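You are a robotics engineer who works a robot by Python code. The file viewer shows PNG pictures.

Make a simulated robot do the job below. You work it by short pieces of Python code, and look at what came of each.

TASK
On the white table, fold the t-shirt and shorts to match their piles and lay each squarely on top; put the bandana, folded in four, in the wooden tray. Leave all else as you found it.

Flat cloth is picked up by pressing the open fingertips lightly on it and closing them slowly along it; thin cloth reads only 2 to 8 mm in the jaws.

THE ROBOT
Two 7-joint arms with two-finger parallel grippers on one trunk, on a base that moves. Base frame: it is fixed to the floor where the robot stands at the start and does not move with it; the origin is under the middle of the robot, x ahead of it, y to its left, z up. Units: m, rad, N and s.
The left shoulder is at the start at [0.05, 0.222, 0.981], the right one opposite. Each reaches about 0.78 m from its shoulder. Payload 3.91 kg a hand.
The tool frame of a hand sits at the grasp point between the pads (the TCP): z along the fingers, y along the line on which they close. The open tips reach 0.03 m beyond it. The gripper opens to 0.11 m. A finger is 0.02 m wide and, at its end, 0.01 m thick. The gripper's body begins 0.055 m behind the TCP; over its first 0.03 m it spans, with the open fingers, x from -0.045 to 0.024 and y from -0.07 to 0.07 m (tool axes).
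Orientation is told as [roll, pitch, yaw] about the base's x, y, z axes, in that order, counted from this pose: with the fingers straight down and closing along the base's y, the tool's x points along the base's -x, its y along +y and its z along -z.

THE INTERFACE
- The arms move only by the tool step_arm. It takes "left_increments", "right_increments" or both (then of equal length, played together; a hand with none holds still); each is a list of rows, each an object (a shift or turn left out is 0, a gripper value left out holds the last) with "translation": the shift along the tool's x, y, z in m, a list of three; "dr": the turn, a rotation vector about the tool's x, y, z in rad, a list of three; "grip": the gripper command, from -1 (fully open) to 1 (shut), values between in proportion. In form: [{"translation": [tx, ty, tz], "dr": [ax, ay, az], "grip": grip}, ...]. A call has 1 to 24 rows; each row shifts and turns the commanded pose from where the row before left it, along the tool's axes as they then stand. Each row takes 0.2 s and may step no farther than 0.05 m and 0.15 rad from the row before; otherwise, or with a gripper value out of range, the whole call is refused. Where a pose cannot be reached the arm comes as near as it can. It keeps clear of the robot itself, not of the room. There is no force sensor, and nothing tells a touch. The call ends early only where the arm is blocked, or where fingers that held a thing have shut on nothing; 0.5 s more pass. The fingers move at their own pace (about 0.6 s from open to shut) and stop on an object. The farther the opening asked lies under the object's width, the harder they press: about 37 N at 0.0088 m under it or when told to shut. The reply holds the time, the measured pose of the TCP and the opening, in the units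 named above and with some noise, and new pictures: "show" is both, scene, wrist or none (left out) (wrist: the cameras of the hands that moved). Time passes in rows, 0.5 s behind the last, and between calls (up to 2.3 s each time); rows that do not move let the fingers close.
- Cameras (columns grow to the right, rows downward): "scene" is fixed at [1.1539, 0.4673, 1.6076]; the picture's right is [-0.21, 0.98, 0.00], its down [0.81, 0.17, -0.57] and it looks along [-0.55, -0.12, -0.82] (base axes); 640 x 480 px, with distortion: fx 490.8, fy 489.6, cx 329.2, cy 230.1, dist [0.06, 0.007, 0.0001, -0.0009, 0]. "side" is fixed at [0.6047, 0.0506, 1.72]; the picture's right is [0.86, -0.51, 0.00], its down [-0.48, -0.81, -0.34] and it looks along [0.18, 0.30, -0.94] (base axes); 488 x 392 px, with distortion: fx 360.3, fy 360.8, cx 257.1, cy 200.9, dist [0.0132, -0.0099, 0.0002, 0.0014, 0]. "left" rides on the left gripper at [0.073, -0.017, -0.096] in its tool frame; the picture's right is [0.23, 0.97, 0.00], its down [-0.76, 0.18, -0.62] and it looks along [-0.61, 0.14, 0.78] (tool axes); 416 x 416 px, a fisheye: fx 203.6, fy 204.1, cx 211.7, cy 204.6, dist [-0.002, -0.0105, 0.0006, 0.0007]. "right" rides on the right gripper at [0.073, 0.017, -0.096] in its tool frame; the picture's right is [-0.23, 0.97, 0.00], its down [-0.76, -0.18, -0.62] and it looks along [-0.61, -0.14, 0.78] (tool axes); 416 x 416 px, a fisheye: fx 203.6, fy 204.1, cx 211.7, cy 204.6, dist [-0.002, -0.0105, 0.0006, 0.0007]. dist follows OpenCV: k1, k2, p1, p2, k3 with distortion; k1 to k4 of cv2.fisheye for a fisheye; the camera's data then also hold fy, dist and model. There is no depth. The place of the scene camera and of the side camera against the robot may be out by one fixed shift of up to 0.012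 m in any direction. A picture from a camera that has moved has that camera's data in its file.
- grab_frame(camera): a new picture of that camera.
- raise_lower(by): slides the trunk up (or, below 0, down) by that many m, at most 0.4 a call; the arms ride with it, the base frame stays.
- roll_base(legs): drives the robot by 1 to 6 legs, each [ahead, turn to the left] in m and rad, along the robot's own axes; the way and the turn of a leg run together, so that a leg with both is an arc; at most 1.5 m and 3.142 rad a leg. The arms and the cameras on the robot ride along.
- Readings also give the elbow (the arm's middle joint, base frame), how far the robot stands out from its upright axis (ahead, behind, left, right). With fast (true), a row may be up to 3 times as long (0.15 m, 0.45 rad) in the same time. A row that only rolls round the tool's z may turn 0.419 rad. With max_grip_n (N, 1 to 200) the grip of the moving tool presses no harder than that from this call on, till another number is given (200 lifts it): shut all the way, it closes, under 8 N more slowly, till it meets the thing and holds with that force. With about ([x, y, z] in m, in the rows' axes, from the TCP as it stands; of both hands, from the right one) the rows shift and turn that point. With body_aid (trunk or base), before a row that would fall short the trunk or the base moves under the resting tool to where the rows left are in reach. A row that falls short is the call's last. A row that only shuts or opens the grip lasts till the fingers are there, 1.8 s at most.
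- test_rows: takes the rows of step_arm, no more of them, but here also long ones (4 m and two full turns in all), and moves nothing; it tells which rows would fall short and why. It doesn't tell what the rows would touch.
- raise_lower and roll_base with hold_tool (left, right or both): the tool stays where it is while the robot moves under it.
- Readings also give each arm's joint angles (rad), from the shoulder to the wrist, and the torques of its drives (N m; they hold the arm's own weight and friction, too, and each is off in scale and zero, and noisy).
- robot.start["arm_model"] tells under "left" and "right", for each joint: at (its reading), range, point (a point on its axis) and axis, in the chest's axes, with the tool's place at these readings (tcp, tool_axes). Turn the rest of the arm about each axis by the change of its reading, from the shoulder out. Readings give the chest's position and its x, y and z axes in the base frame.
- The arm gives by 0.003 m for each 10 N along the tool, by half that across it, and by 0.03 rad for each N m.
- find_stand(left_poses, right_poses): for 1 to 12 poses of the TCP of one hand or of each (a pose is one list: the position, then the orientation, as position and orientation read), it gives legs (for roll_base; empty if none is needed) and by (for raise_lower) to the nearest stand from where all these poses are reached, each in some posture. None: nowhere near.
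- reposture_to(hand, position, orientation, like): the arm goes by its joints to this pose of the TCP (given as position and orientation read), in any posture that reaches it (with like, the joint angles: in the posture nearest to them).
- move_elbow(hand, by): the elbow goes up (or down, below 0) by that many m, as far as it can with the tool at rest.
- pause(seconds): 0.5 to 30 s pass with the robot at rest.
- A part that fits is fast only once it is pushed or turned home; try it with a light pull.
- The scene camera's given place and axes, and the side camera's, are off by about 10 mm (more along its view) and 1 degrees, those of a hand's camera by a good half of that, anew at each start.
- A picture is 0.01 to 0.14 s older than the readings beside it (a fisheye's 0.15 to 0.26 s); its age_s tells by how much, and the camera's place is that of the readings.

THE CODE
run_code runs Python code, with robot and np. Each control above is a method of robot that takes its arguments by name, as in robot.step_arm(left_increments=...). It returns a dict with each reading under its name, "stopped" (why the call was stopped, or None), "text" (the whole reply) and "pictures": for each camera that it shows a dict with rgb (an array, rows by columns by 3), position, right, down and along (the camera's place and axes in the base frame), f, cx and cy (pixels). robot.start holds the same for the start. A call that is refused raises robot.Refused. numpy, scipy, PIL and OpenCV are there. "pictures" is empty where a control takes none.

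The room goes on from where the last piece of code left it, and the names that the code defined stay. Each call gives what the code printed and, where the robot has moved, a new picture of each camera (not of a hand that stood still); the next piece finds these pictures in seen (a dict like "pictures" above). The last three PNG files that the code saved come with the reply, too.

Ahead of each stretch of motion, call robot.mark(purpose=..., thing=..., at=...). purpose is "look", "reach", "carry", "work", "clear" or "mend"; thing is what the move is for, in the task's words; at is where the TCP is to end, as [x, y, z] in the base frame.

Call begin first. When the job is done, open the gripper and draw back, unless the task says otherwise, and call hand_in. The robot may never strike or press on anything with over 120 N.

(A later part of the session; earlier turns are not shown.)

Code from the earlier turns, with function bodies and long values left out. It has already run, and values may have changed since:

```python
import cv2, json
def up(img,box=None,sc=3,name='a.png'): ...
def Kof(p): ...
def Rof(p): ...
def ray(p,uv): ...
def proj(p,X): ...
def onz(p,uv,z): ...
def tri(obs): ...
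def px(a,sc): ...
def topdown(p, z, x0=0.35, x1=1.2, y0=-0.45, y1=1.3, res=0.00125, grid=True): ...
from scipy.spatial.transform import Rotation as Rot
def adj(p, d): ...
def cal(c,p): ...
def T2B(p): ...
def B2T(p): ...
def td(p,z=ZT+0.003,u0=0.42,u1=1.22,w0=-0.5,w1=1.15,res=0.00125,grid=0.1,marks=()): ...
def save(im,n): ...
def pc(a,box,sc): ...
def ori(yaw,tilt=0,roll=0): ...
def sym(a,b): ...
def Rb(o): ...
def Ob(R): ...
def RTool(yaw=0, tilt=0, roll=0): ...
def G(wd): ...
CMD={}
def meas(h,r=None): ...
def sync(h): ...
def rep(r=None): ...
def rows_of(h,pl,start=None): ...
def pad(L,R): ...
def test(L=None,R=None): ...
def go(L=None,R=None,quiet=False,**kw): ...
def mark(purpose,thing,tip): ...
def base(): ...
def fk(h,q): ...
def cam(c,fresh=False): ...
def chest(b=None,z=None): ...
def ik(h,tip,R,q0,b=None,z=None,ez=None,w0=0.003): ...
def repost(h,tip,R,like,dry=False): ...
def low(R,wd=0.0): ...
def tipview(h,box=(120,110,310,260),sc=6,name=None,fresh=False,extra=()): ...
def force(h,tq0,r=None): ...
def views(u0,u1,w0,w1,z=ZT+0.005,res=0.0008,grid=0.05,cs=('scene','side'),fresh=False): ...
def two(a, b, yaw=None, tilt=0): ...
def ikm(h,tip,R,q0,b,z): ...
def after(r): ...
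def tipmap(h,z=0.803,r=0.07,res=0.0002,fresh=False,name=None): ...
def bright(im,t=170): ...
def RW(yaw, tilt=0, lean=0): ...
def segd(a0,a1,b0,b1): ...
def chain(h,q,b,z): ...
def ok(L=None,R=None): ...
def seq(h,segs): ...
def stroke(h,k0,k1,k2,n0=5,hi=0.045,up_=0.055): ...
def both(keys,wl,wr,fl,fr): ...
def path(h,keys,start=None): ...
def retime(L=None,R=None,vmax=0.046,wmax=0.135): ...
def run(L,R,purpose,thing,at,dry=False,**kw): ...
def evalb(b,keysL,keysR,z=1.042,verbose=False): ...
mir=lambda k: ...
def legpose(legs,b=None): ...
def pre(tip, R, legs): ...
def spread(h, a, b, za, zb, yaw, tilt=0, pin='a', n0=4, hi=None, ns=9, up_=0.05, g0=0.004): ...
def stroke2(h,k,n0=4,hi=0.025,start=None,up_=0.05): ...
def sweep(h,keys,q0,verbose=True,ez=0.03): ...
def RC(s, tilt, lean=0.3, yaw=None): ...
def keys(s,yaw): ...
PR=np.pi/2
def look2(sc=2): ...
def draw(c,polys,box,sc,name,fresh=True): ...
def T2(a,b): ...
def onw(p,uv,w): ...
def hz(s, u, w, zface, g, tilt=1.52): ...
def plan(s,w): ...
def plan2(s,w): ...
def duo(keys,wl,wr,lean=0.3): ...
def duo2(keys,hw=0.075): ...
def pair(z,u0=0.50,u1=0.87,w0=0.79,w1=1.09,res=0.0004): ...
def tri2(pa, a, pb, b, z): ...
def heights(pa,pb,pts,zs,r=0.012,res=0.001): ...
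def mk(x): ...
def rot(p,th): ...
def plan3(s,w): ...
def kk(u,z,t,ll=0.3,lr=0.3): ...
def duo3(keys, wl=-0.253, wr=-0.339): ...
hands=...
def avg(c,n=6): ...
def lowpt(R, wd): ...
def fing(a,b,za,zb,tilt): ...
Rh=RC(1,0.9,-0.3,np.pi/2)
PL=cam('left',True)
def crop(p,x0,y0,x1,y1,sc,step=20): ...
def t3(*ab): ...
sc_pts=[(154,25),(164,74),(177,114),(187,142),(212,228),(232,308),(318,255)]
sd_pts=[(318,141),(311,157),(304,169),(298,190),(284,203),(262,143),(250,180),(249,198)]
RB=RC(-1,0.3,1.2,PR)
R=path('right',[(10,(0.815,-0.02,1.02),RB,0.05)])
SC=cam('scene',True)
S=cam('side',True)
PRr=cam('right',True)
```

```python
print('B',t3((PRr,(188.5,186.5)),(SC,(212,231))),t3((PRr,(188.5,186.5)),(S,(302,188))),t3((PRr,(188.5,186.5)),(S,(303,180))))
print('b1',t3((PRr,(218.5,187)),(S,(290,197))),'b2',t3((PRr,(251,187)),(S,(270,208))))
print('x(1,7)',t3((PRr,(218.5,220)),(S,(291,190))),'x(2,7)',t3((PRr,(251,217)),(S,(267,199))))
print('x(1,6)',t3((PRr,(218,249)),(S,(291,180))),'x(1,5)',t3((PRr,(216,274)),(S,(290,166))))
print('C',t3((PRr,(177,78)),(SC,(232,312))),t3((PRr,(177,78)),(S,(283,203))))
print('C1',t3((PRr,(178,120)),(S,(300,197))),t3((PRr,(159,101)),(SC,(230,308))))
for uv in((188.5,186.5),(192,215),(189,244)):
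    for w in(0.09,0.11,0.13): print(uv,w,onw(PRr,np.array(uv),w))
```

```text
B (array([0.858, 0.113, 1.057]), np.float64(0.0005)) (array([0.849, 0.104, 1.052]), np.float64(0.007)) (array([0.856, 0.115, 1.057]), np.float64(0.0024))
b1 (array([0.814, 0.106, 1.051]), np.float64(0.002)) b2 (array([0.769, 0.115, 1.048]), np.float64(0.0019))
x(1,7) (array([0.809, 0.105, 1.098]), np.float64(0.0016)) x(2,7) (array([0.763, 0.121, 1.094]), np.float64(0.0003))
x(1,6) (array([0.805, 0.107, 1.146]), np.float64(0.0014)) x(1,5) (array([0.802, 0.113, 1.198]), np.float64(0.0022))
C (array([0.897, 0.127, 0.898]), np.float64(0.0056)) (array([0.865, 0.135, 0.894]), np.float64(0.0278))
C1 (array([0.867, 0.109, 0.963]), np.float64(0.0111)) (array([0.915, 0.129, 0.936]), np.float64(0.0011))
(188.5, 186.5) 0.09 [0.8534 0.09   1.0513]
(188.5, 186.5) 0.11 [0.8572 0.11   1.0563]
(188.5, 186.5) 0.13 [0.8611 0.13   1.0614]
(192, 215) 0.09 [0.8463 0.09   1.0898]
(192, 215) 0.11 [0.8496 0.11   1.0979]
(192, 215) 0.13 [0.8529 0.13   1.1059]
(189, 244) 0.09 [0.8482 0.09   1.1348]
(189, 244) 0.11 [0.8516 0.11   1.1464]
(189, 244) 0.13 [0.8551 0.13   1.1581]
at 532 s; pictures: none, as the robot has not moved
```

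```python
Rz=lambda a:Rot.from_euler('z',a).as_matrix()
Rh2=Rz(-1.45)@Rh
L=path('left',[(3,(0.825,0.167,1.376),Rz(-0.2)@Rh),(12,(0.786,0.143,1.336),Rz(-1.25)@Rh),(15,(0.78,0.14,1.33),Rh2)])
RB2=RC(-1,0.1,1.4,PR)
R=path('right',[(15,(0.712,-0.01,1.035),RB2,0.04)])
if run(L,R,'work','bandana',(0.727,0.104,1.02),dry=True):
    run(L,R,'work','bandana',(0.727,0.104,1.02))
```

```text
left max step 0.007 0.117 rows 15
right max step 0.007 0.019 rows 15
every row is in reach
left max step 0.007 0.117 rows 15
right max step 0.007 0.019 rows 15
every row is in reach
t 535.3 stopped None base [ 0.347 -0.068] -0.159 chest z 1.1537
  left tip [0.7782 0.1399 1.3316] rpy [-0.927 -0.185  0.361] err [-1.8 -0.1  1.6] w 0.002 q [2.395, 1.262, -1.445, 1.628, 2.262, -1.529, 1.133] elb [0.55 0.4  1.24]
  right tip [ 0.7117 -0.0098  1.0353] rpy [-0.531 -1.375  2.09 ] err [-0.3  0.2  0.3] w 0.0391 q [0.887, 0.501, -1.056, 1.95, 1.89, -0.698, -0.899] elb [ 0.55 -0.46  0.99]
at 535 s; pictures: scene, right, left, side
```

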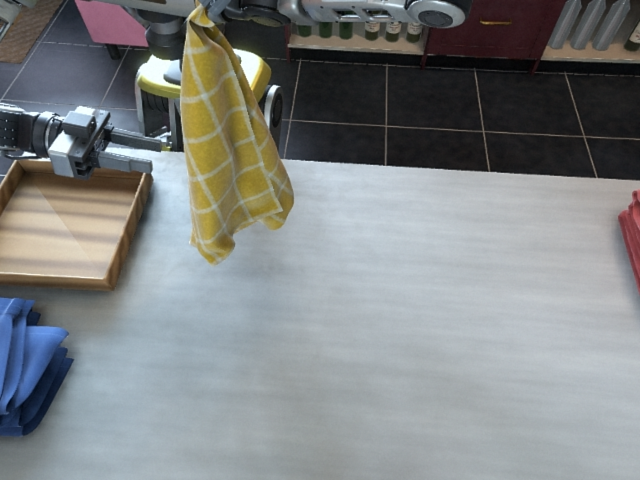

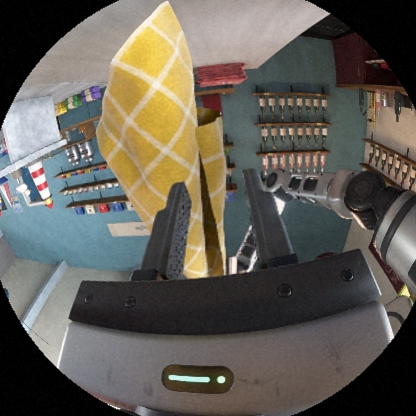

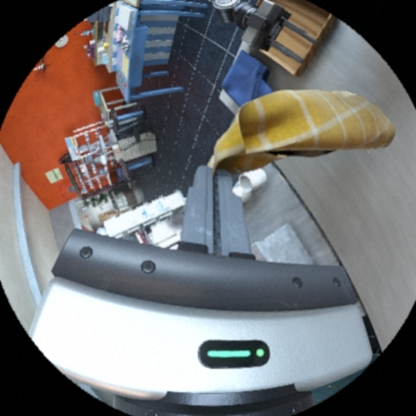

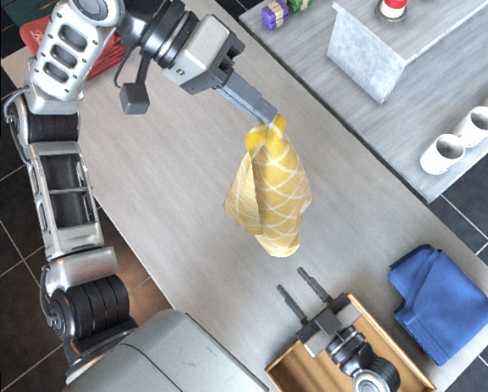

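```python
SC=cam('scene',True); S=cam('side',True); PRr=cam('right',True)
save(np.hstack([crop(PRr,130,60,280,280,4.5),crop(S,215,155,325,265,9)]),'z1.png'); save(crop(SC,160,0,310,280,3.6),'z2.png')
print(B2T(PRr['position']))
```

```text
[ 0.69889301 -0.14220166  0.97830172]
at 536 s; pictures: z1.png, z2.png
```

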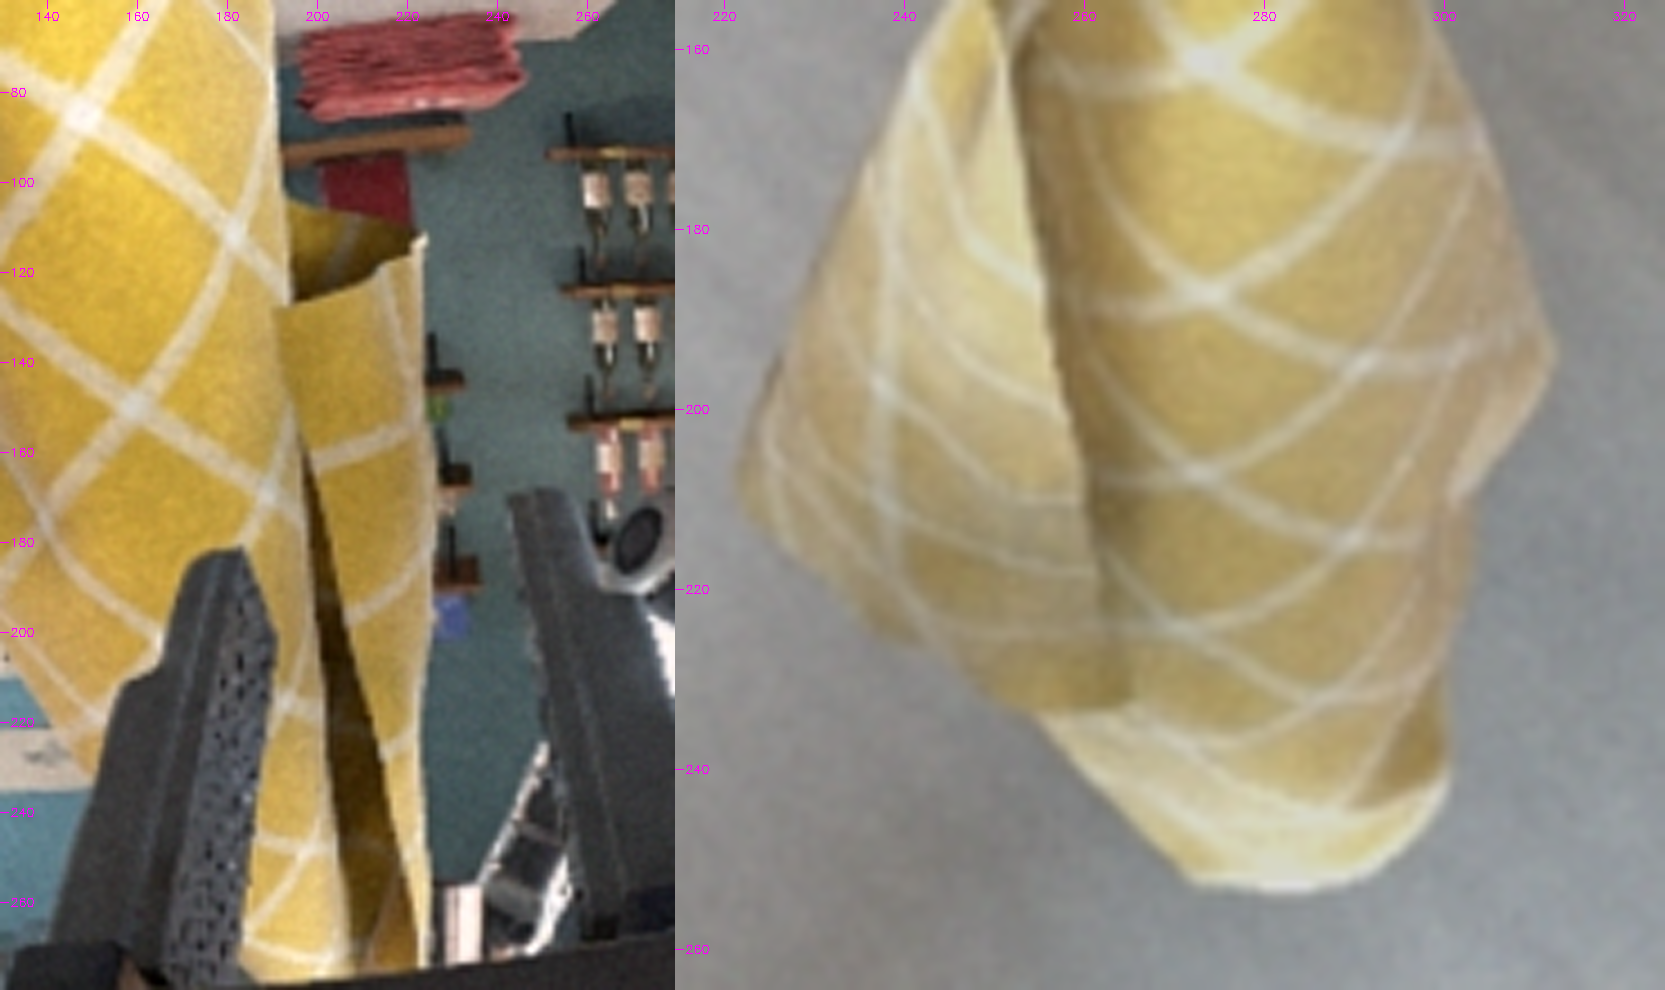

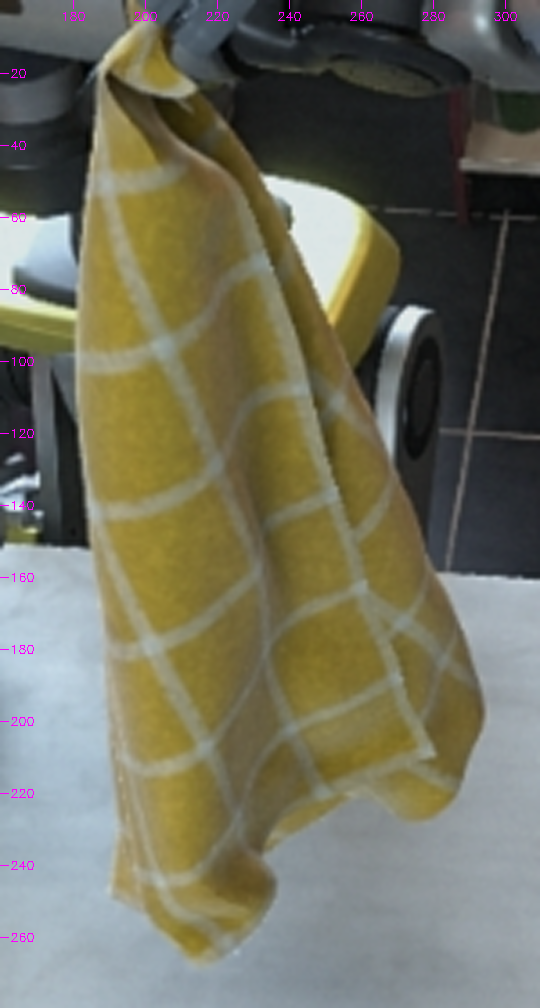

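```python
for a,b in(((190.5,128),(266,232.5)),((197.5,163),(261.3,218.5)),((206,197),(259.8,210)),((215,228),(257.5,200)),((214,118.5),(245,227)),((221,155),(240,222))):
    print(a,t3((PRr,a),(S,b)))
for a,b in(((182,111),(272.5,224)),((189,170),(272.5,207.5)),((159,150),(286,232)),((159,150),(290,214.5)),((147,86),(289,244)),((193,216),(273,187.5)),((182,111),(272,237))):
    print('lobe',a,b,t3((PRr,a),(S,b)))
```

```text
(190.5, 128) (array([0.738, 0.089, 1.005]), np.float64(0.0007))
(197.5, 163) (array([0.739, 0.107, 1.054]), np.float64(0.0003))
(206, 197) (array([0.736, 0.11 , 1.105]), np.float64(0.0005))
(215, 228) (array([0.731, 0.112, 1.161]), np.float64(0.0016))
(214, 118.5) (array([0.713, 0.126, 1.001]), np.float64(0.0003))
(221, 155) (array([0.707, 0.128, 1.052]), np.float64(0.003))
lobe (182, 111) (272.5, 224) (array([0.755, 0.099, 0.986]), np.float64(0.0079))
lobe (189, 170) (272.5, 207.5) (array([0.76 , 0.11 , 1.065]), np.float64(0.0072))
lobe (159, 150) (286, 232) (array([0.768, 0.061, 1.02 ]), np.float64(0.0024))
lobe (159, 150) (290, 214.5) (array([0.787, 0.086, 1.027]), np.float64(0.0073))
lobe (147, 86) (289, 244) (array([0.768, 0.048, 0.953]), np.float64(0.0013))
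lobe (193, 216) (273, 187.5) (array([0.767, 0.119, 1.142]), np.float64(0.0053))
lobe (182, 111) (272, 237) (array([0.744, 0.078, 0.984]), np.float64(0.0008))
at 536 s; pictures: none, as the robot has not moved
```

```python
RB3=Rz(0.16)@RC(-1,0.0,1.4,PR); print(RB3.round(2))
R=path('right',[(8,(0.7165,0.07,1.165),RB3,0.04)])
if run(None,R,'reach','bandana',(0.722,0.122,1.02),dry=True):
    run(None,R,'reach','bandana',(0.722,0.122,1.02))
    S=cam('side',True); PRr=cam('right',True)
    save(np.hstack([crop(PRr,130,40,290,280,4),crop(S,205,155,325,275,8)]),'z1.png')
```

```text
[[ 0.03 -0.99 -0.16]
 [-0.17 -0.16  0.97]
 [-0.99  0.   -0.17]]
right max step 0.019 0.024 rows 8
every row is in reach
right max step 0.019 0.024 rows 8
every row is in reach
t 538.2 stopped None base [ 0.347 -0.068] -0.159 chest z 1.1534
  left tip [0.7782 0.1399 1.3316] rpy [-0.927 -0.185  0.362] err [-1.8 -0.1  1.6] w 0.002 q [2.396, 1.26, -1.445, 1.627, 2.26, -1.529, 1.134] elb [0.55 0.4  1.24]
  right tip [0.7151 0.0703 1.1654] rpy [ 0.007 -1.4    1.72 ] err [-1.4  0.3  0.4] w 0.0391 q [1.244, 0.164, -1.019, 1.689, 1.995, -0.852, -0.63] elb [ 0.64 -0.37  1.07]
at 538 s; pictures: scene, right, side, z1.png
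```

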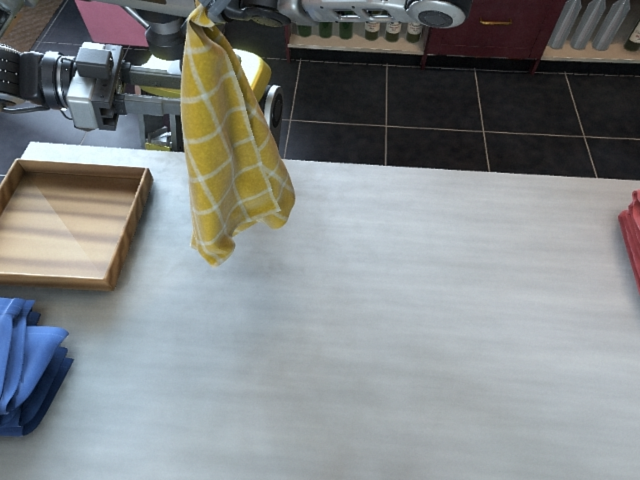

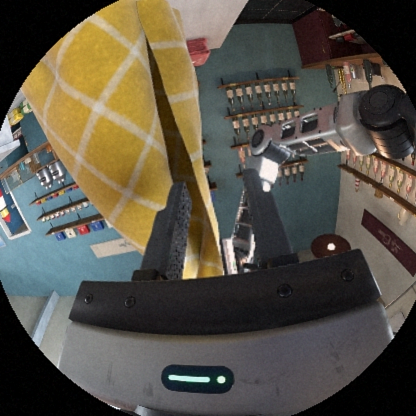

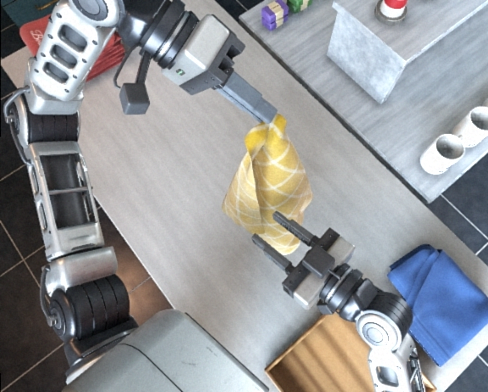

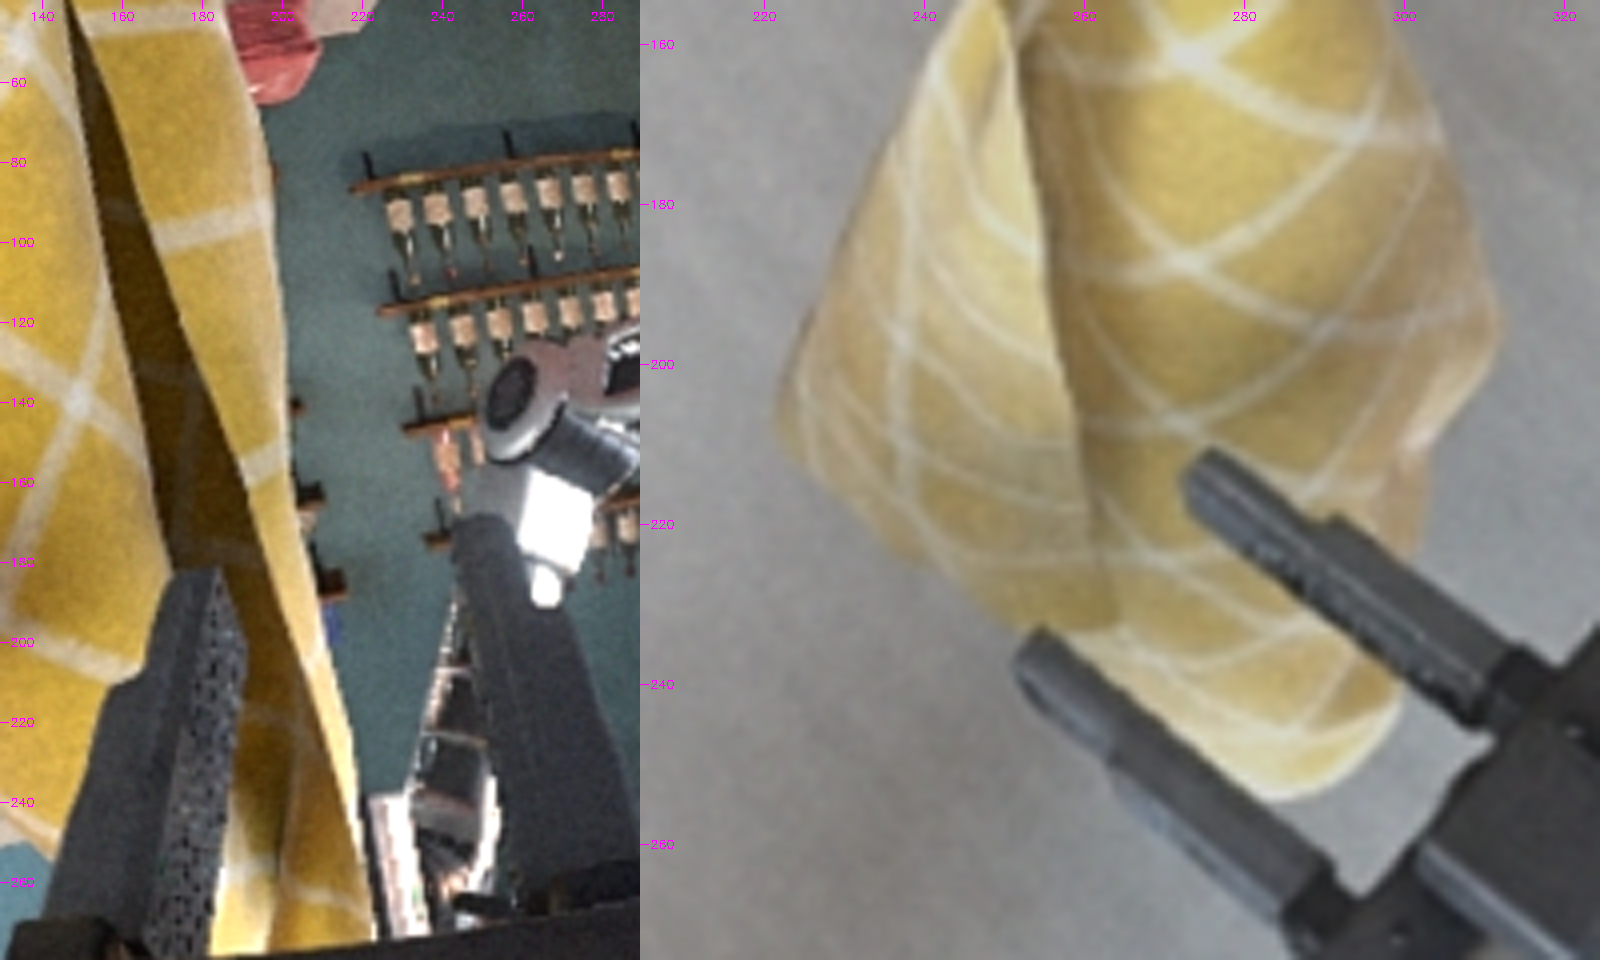

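```python
print(t3((PRr,(191,157)),(S,(257.5,199.5))),t3((PRr,(169,99)),(S,(259.5,210))))
R=path('right',[(4,(0.7165,0.128,1.163)),(6,(0.7165,0.137,1.145)),(10,(0.719,0.134,1.07)),(13,(0.721,0.124,1.035))])
if run(None,R,'reach','bandana',(0.722,0.122,1.02),dry=True):
    run(None,R,'reach','bandana',(0.722,0.122,1.02))
    S=cam('side',True); PRr=cam('right',True)
    save(np.hstack([crop(PRr,130,40,290,280,4),crop(S,205,155,325,275,8)]),'z1.png')
```

```text
(array([0.731, 0.115, 1.154]), np.float64(0.0034)) (array([0.735, 0.112, 1.099]), np.float64(0.0022))
right max step 0.021 0.0 rows 13
every row is in reach
right max step 0.021 0.0 rows 13
every row is in reach
t 541.1 stopped None base [ 0.347 -0.068] -0.159 chest z 1.153
  left tip [0.7782 0.1399 1.3316] rpy [-0.927 -0.185  0.362] err [-1.8 -0.1  1.6] w 0.002 q [2.396, 1.26, -1.445, 1.625, 2.262, -1.531, 1.134] elb [0.55 0.4  1.24]
  right tip [0.7202 0.1243 1.0351] rpy [-0.003 -1.4    1.729] err [-0.8  0.3  0.1] w 0.0391 q [1.007, 0.045, -1.166, 1.531, 1.927, -0.763, -0.923] elb [ 0.62 -0.33  1.  ]
at 541 s; pictures: scene, right, side, z1.png
```

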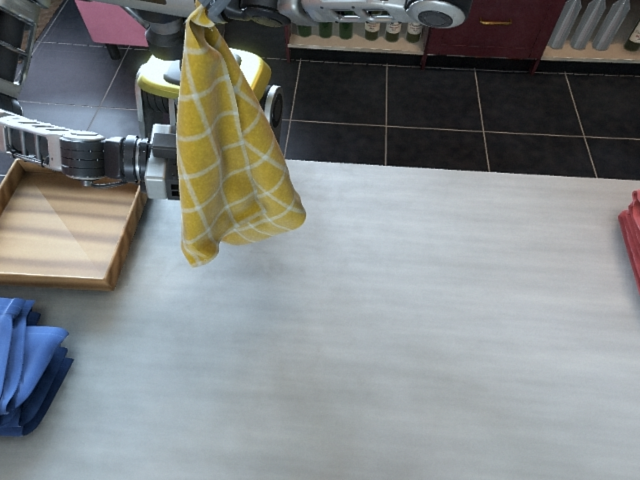

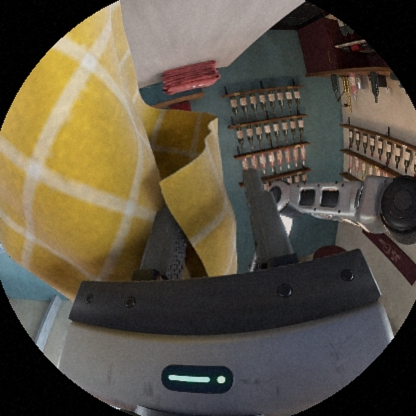

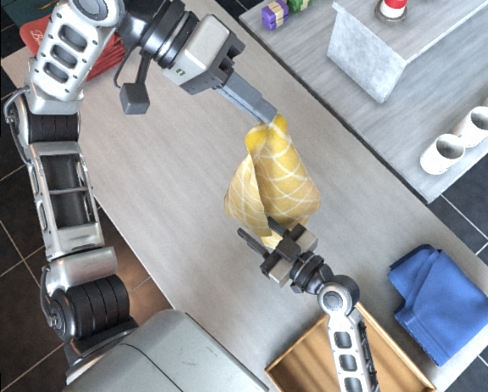

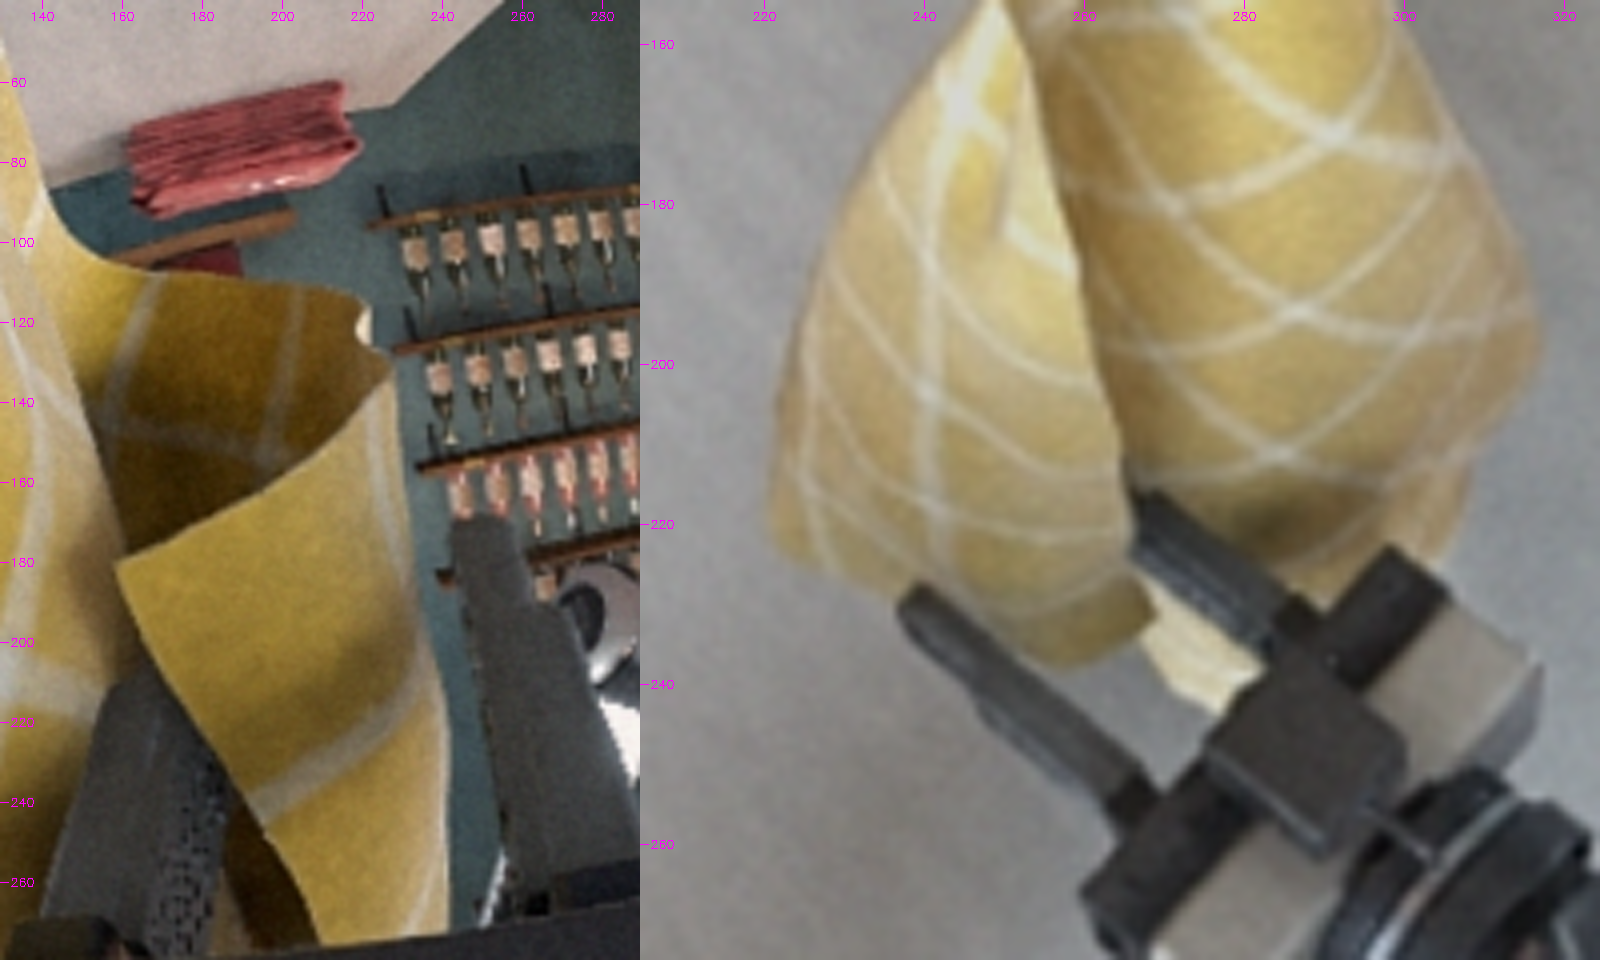

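```python
print(t3((PRr,(158.5,181)),(S,(269,232.5))),t3((PRr,(195,242)),(S,(265.5,221.5))),t3((PRr,(222,140)),(S,(246,231))))
R=seq('right',[[(3,(0.726,0.119,1.017))],[(5,(0.727,0.119,1.017),None,0.0)],[(1,None)]])
if run(None,R,'reach','bandana',(0.727,0.119,1.017),dry=True):
    run(None,R,'reach','bandana',(0.727,0.119,1.017))
    S=cam('side',True); PRr=cam('right',True)
    save(np.hstack([crop(PRr,130,40,290,280,4),crop(S,205,155,325,275,8)]),'z1.png')
```

```text
(array([0.744, 0.084, 1.009]), np.float64(0.0027)) (array([0.741, 0.096, 1.06 ]), np.float64(0.0005)) (array([0.708, 0.118, 1.004]), np.float64(0.0003))
right max step 0.006 0.0 rows 9
every row is in reach
right max step 0.006 0.0 rows 9
every row is in reach
t 546.3 stopped None base [ 0.347 -0.068] -0.159 chest z 1.153
  left tip [0.7783 0.14   1.3316] rpy [-0.927 -0.185  0.362] err [-1.7  0.   1.6] w 0.002 q [2.396, 1.26, -1.445, 1.625, 2.262, -1.531, 1.134] elb [0.55 0.4  1.24]
  right tip [0.7262 0.1194 1.0181] rpy [-0.    -1.4    1.725] err [-0.8  0.4  1.1] w 0.0018 q [0.969, 0.049, -1.155, 1.496, 1.937, -0.789, -0.988] elb [ 0.61 -0.33  0.99]
at 546 s; pictures: scene, right, side, z1.png
```

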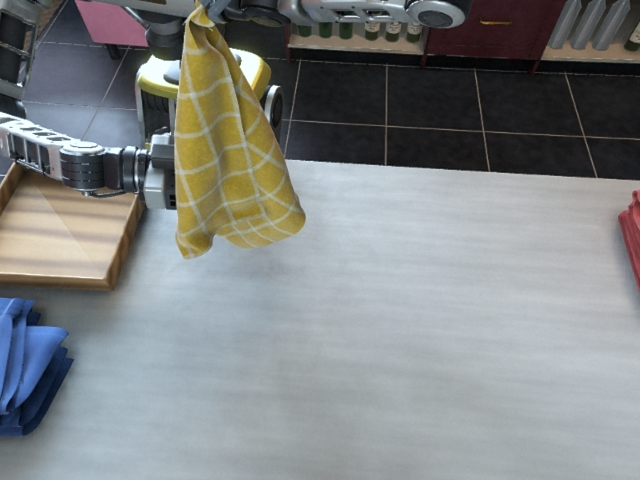

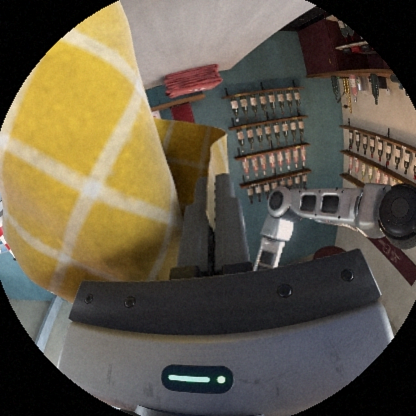

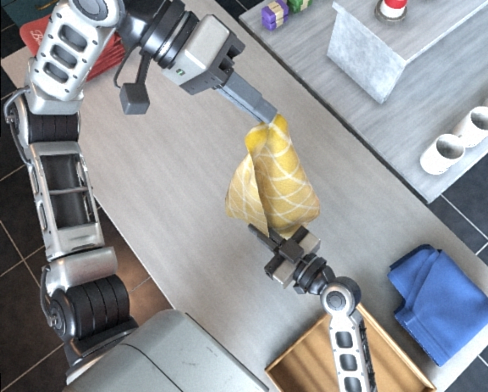

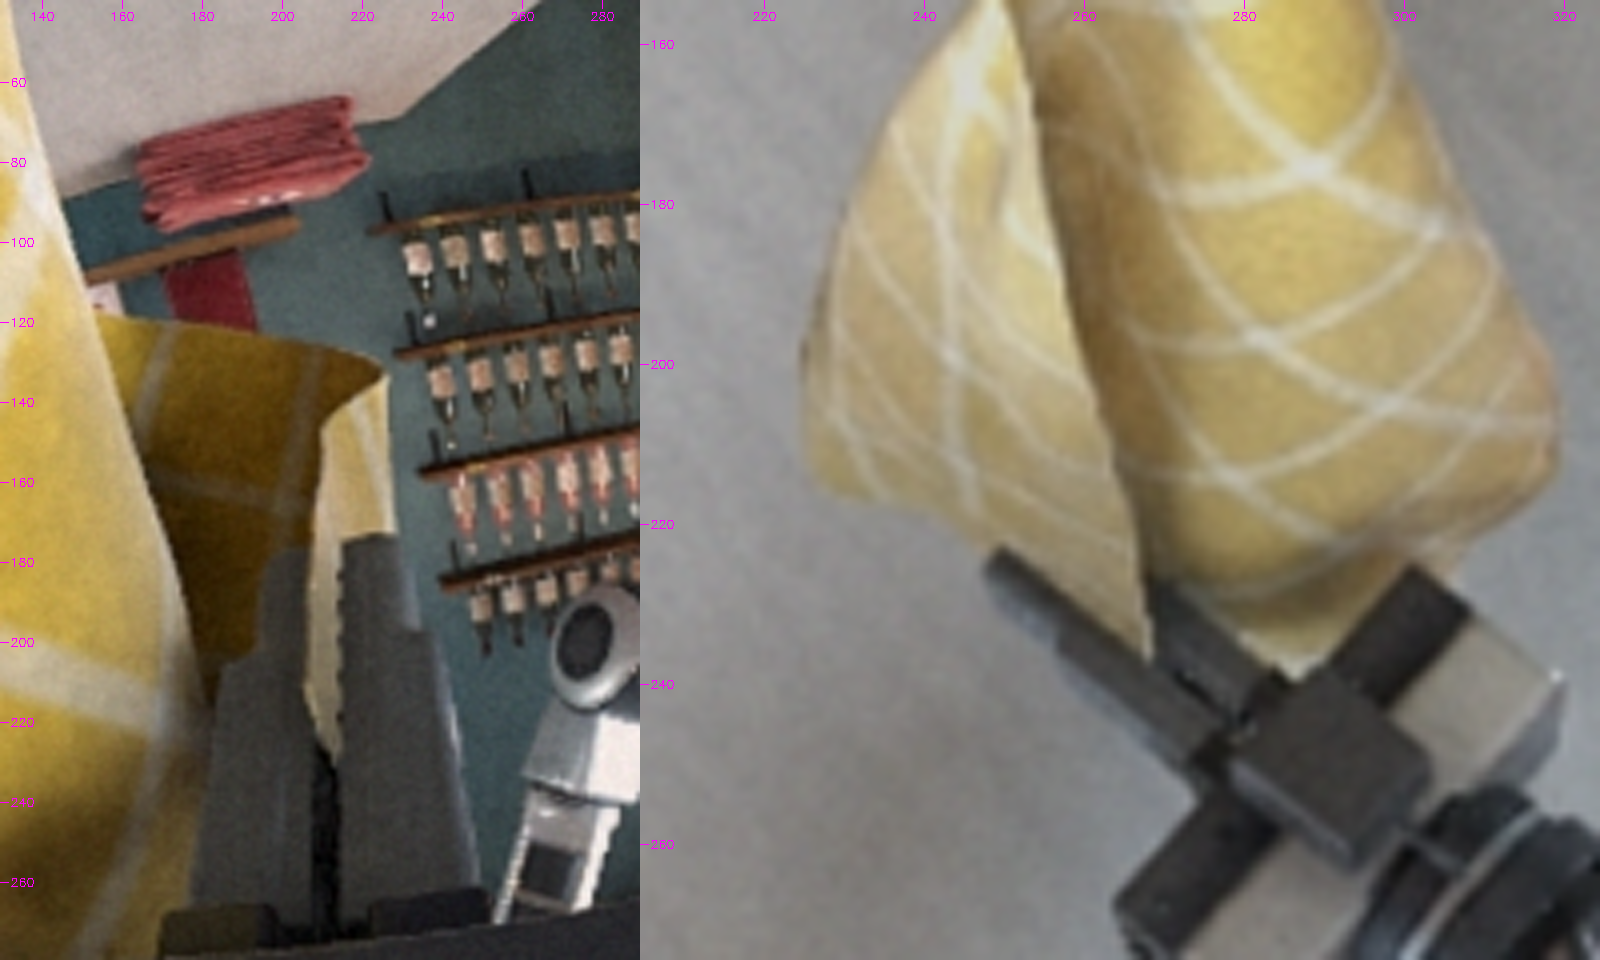

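```python
RLh=RC(1,0.5,0.15,np.pi/2); RRh=RC(-1,0.5,-0.05,PR)
def slerp(Ra,Rb_,a): return Ra@Rot.from_rotvec(a*Rot.from_matrix(Ra.T@Rb_).as_rotvec()).as_matrix()
pl,Rl,_=CMD['left']; pr,Rr,_=CMD['right']
c0=(pl+pr)/2; d0=pl-pr; c1=np.array([0.73,0.16,1.20]); d1=np.array([0,0.322,0.012])
L=[];R=[]; N=20
for i in range(1,N+1):
    a=i/N; a=0.5*a+0.5*(a*a*(3-2*a))
    om=np.arccos(d0@d1/np.linalg.norm(d0)/np.linalg.norm(d1))
    d=(np.sin((1-a)*om)*d0+np.sin(a*om)*d1)/np.sin(om); d*=1-0.04*np.sin(np.pi*a)
    c=c0+(c1-c0)*a+np.array([0,0,0.025])*np.sin(np.pi*a)
    L.append((c+d/2,slerp(Rl,RLh,a),0.0)); R.append((c-d/2,slerp(Rr,RRh,a),0.0))
if run(L,R,'work','bandana',c1,dry=True):
    run(L,R,'work','bandana',c1)
```

```text
left max step 0.014 0.078 rows 20
right max step 0.016 0.098 rows 20
every row is in reach
left max step 0.014 0.078 rows 20
right max step 0.016 0.098 rows 20
every row is in reach
t 550.8 stopped None base [ 0.347 -0.068] -0.159 chest z 1.1523
  left tip [0.7287 0.3211 1.2061] rpy [-0.506  0.133  1.5  ] err [-1.3  0.1  0.1] w 0.002 q [2.505, 1.616, -1.501, 1.888, 1.791, -2.016, 2.056] elb [0.48 0.44 1.16]
  right tip [ 0.7284 -0.0014  1.1945] rpy [-0.499  0.042  1.544] err [-1.6 -0.4  0.5] w 0.0018 q [2.26, -0.136, -1.41, 1.443, 1.74, -1.7, -0.101] elb [ 0.59 -0.27  1.34]
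at 551 s; pictures: scene, right, left, side
```

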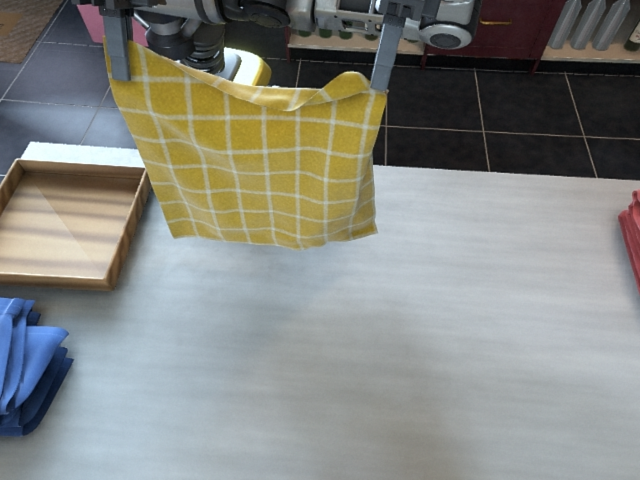

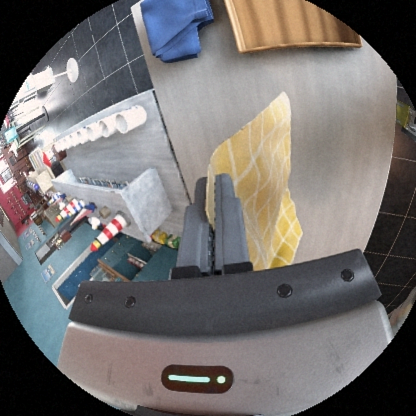

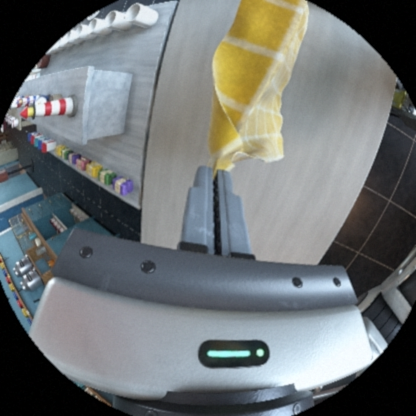

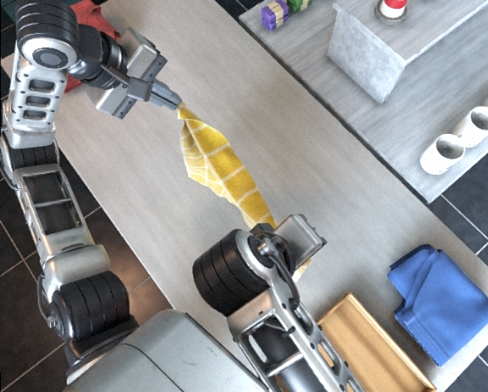

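```python
def front(p,u,w0,w1,z0,z1,res=0.0005,grid=0.02):
    zs=np.arange(z1,z0,-res); ws=np.arange(w1,w0,-res); ZZ,WW=np.meshgrid(zs,ws,indexing='ij')
    X=T2B(np.c_[np.full(ZZ.size,u),WW.ravel(),ZZ.ravel()]); uv=proj(p,X).astype(np.float32).reshape(ZZ.shape+(2,))
    im=bright(cv2.remap(p['rgb'],uv[...,0],uv[...,1],cv2.INTER_CUBIC)).copy(); ov=im.copy()
    for z in np.arange(np.ceil(z0/grid)*grid,z1,grid):
        r=int((z1-z)/res); cv2.line(ov,(0,r),(im.shape[1],r),(0,255,0),1)
    for w in np.arange(np.ceil(w0/grid)*grid,w1,grid):
        c=int((w1-w)/res); cv2.line(ov,(c,0),(c,im.shape[0]),(0,255,0),1)
    im=cv2.addWeighted(im,0.78,ov,0.22,0)
    for z in np.arange(np.ceil(z0/grid)*grid,z1,grid): cv2.putText(im,'%.2f'%z,(2,int((z1-z)/res)-2),0,0.4,(255,0,255),1)
    for w in np.arange(np.ceil(w0/grid)*grid,w1,grid): cv2.putText(im,'%.2f'%w,(int((w1-w)/res)+2,12),0,0.35,(255,0,255),1)
    return im
SC=cam('scene',True); S=cam('side',True); PL=cam('left',True); PRr=cam('right',True)
save(front(SC,0.735,-0.07,0.40,0.80,1.26),'z1.png')
save(np.hstack([crop(PL,170,0,330,200,4.5),crop(PRr,170,80,330,280,4.5)]),'z2.png')
save(crop(SC,90,20,410,260,4),'z3.png')
```

```text
at 553 s; pictures: z1.png, z2.png, z3.png
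```

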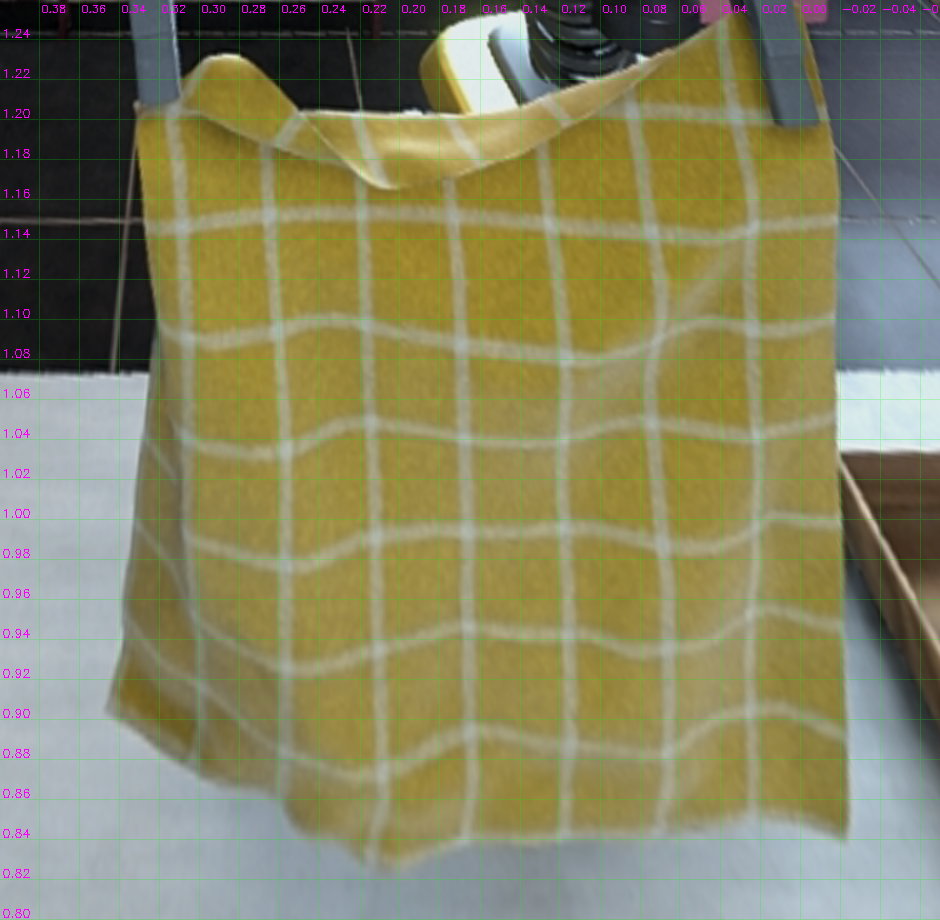

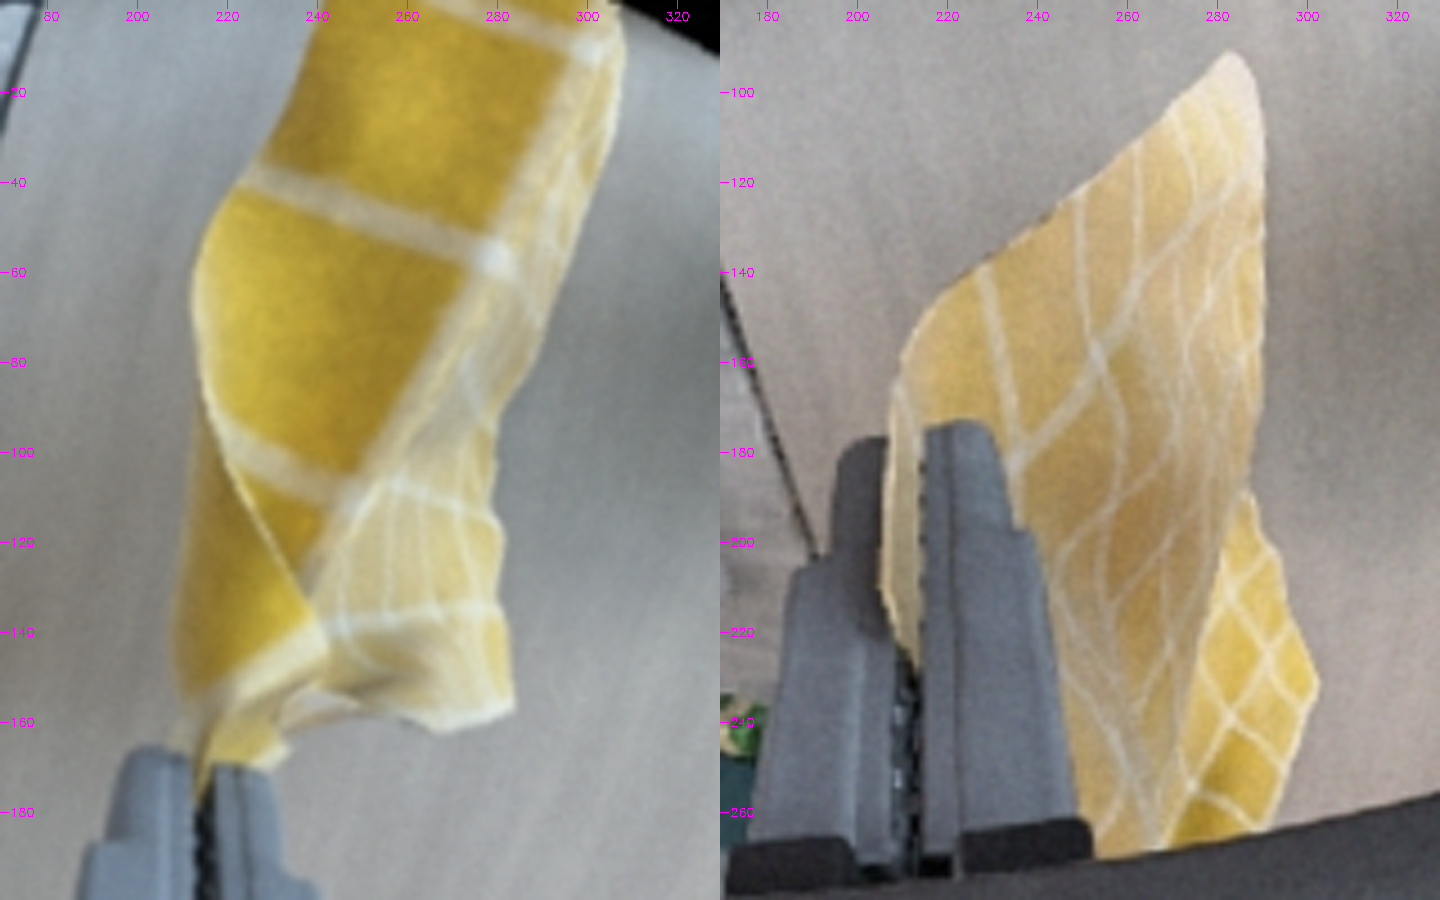

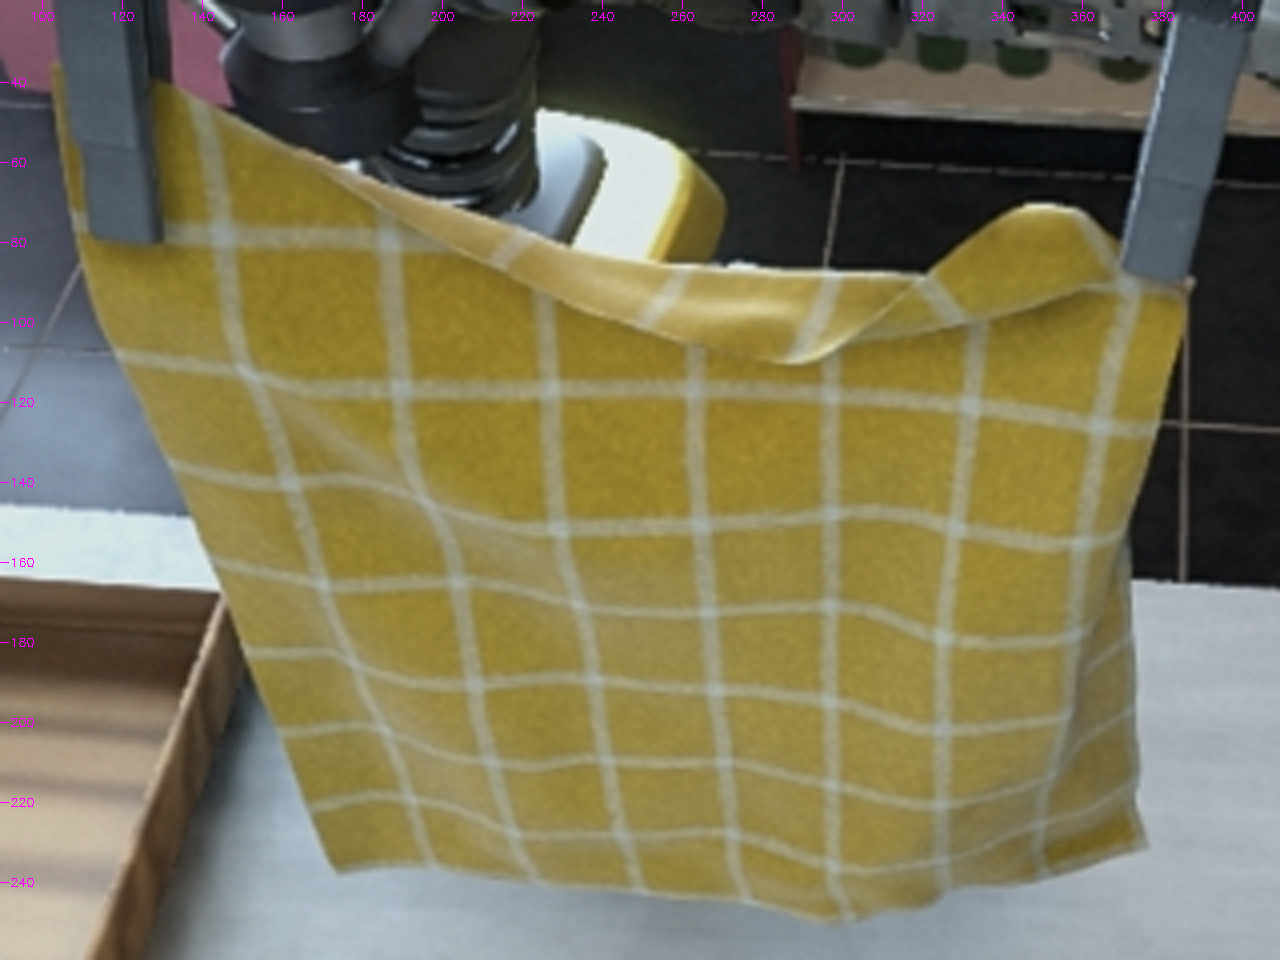

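```python
def ban(keys,wl=0.322,wr=-0.002,dz=0.008):
    L=path('left',[(k[0],(k[1],wl,k[2]+dz),RC(1,k[3],0.12,np.pi/2))+tuple(k[4:]) for k in keys])
    R=path('right',[(k[0],(k[1],wr,k[2]),RC(-1,k[3],-0.05,PR))+tuple(k[4:]) for k in keys]); return L,R
L,R=ban([(4,0.725,1.155,0.62),(8,0.765,1.112,0.72),(13,0.83,1.055,0.85),(18,0.878,0.995,0.92)])
if run(L,R,'work','bandana',(0.878,0.16,0.995),dry=True):
    run(L,R,'work','bandana',(0.878,0.16,0.995))
    views(0.62,1.02,-0.08,0.42,z=0.802,res=0.0006,grid=0.04,fresh=True)
    hands(2)
```

```text
left max step 0.018 0.031 rows 18
right max step 0.018 0.03 rows 18
every row is in reach
left max step 0.018 0.031 rows 18
right max step 0.018 0.03 rows 18
every row is in reach
t 556.9 stopped None base [ 0.347 -0.068] -0.159 chest z 1.1525
  left tip [0.8768 0.3211 1.0041] rpy [-0.923  0.072  1.469] err [-1.2 -0.9  1.1] w 0.002 q [2.204, 1.864, -2.128, 2.042, 1.19, -0.801, 1.976] elb [0.43 0.44 1.1 ]
  right tip [ 0.8771 -0.0022  0.9959] rpy [-0.92   0.03   1.527] err [-0.9 -0.2  0.9] w 0.0018 q [1.929, -0.253, -1.983, 1.485, 1.007, -1.237, 0.269] elb [ 0.64 -0.25  1.24]
at 558 s; pictures: scene, right, left, side, v_scene.png, v_side.png, hands.png
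```

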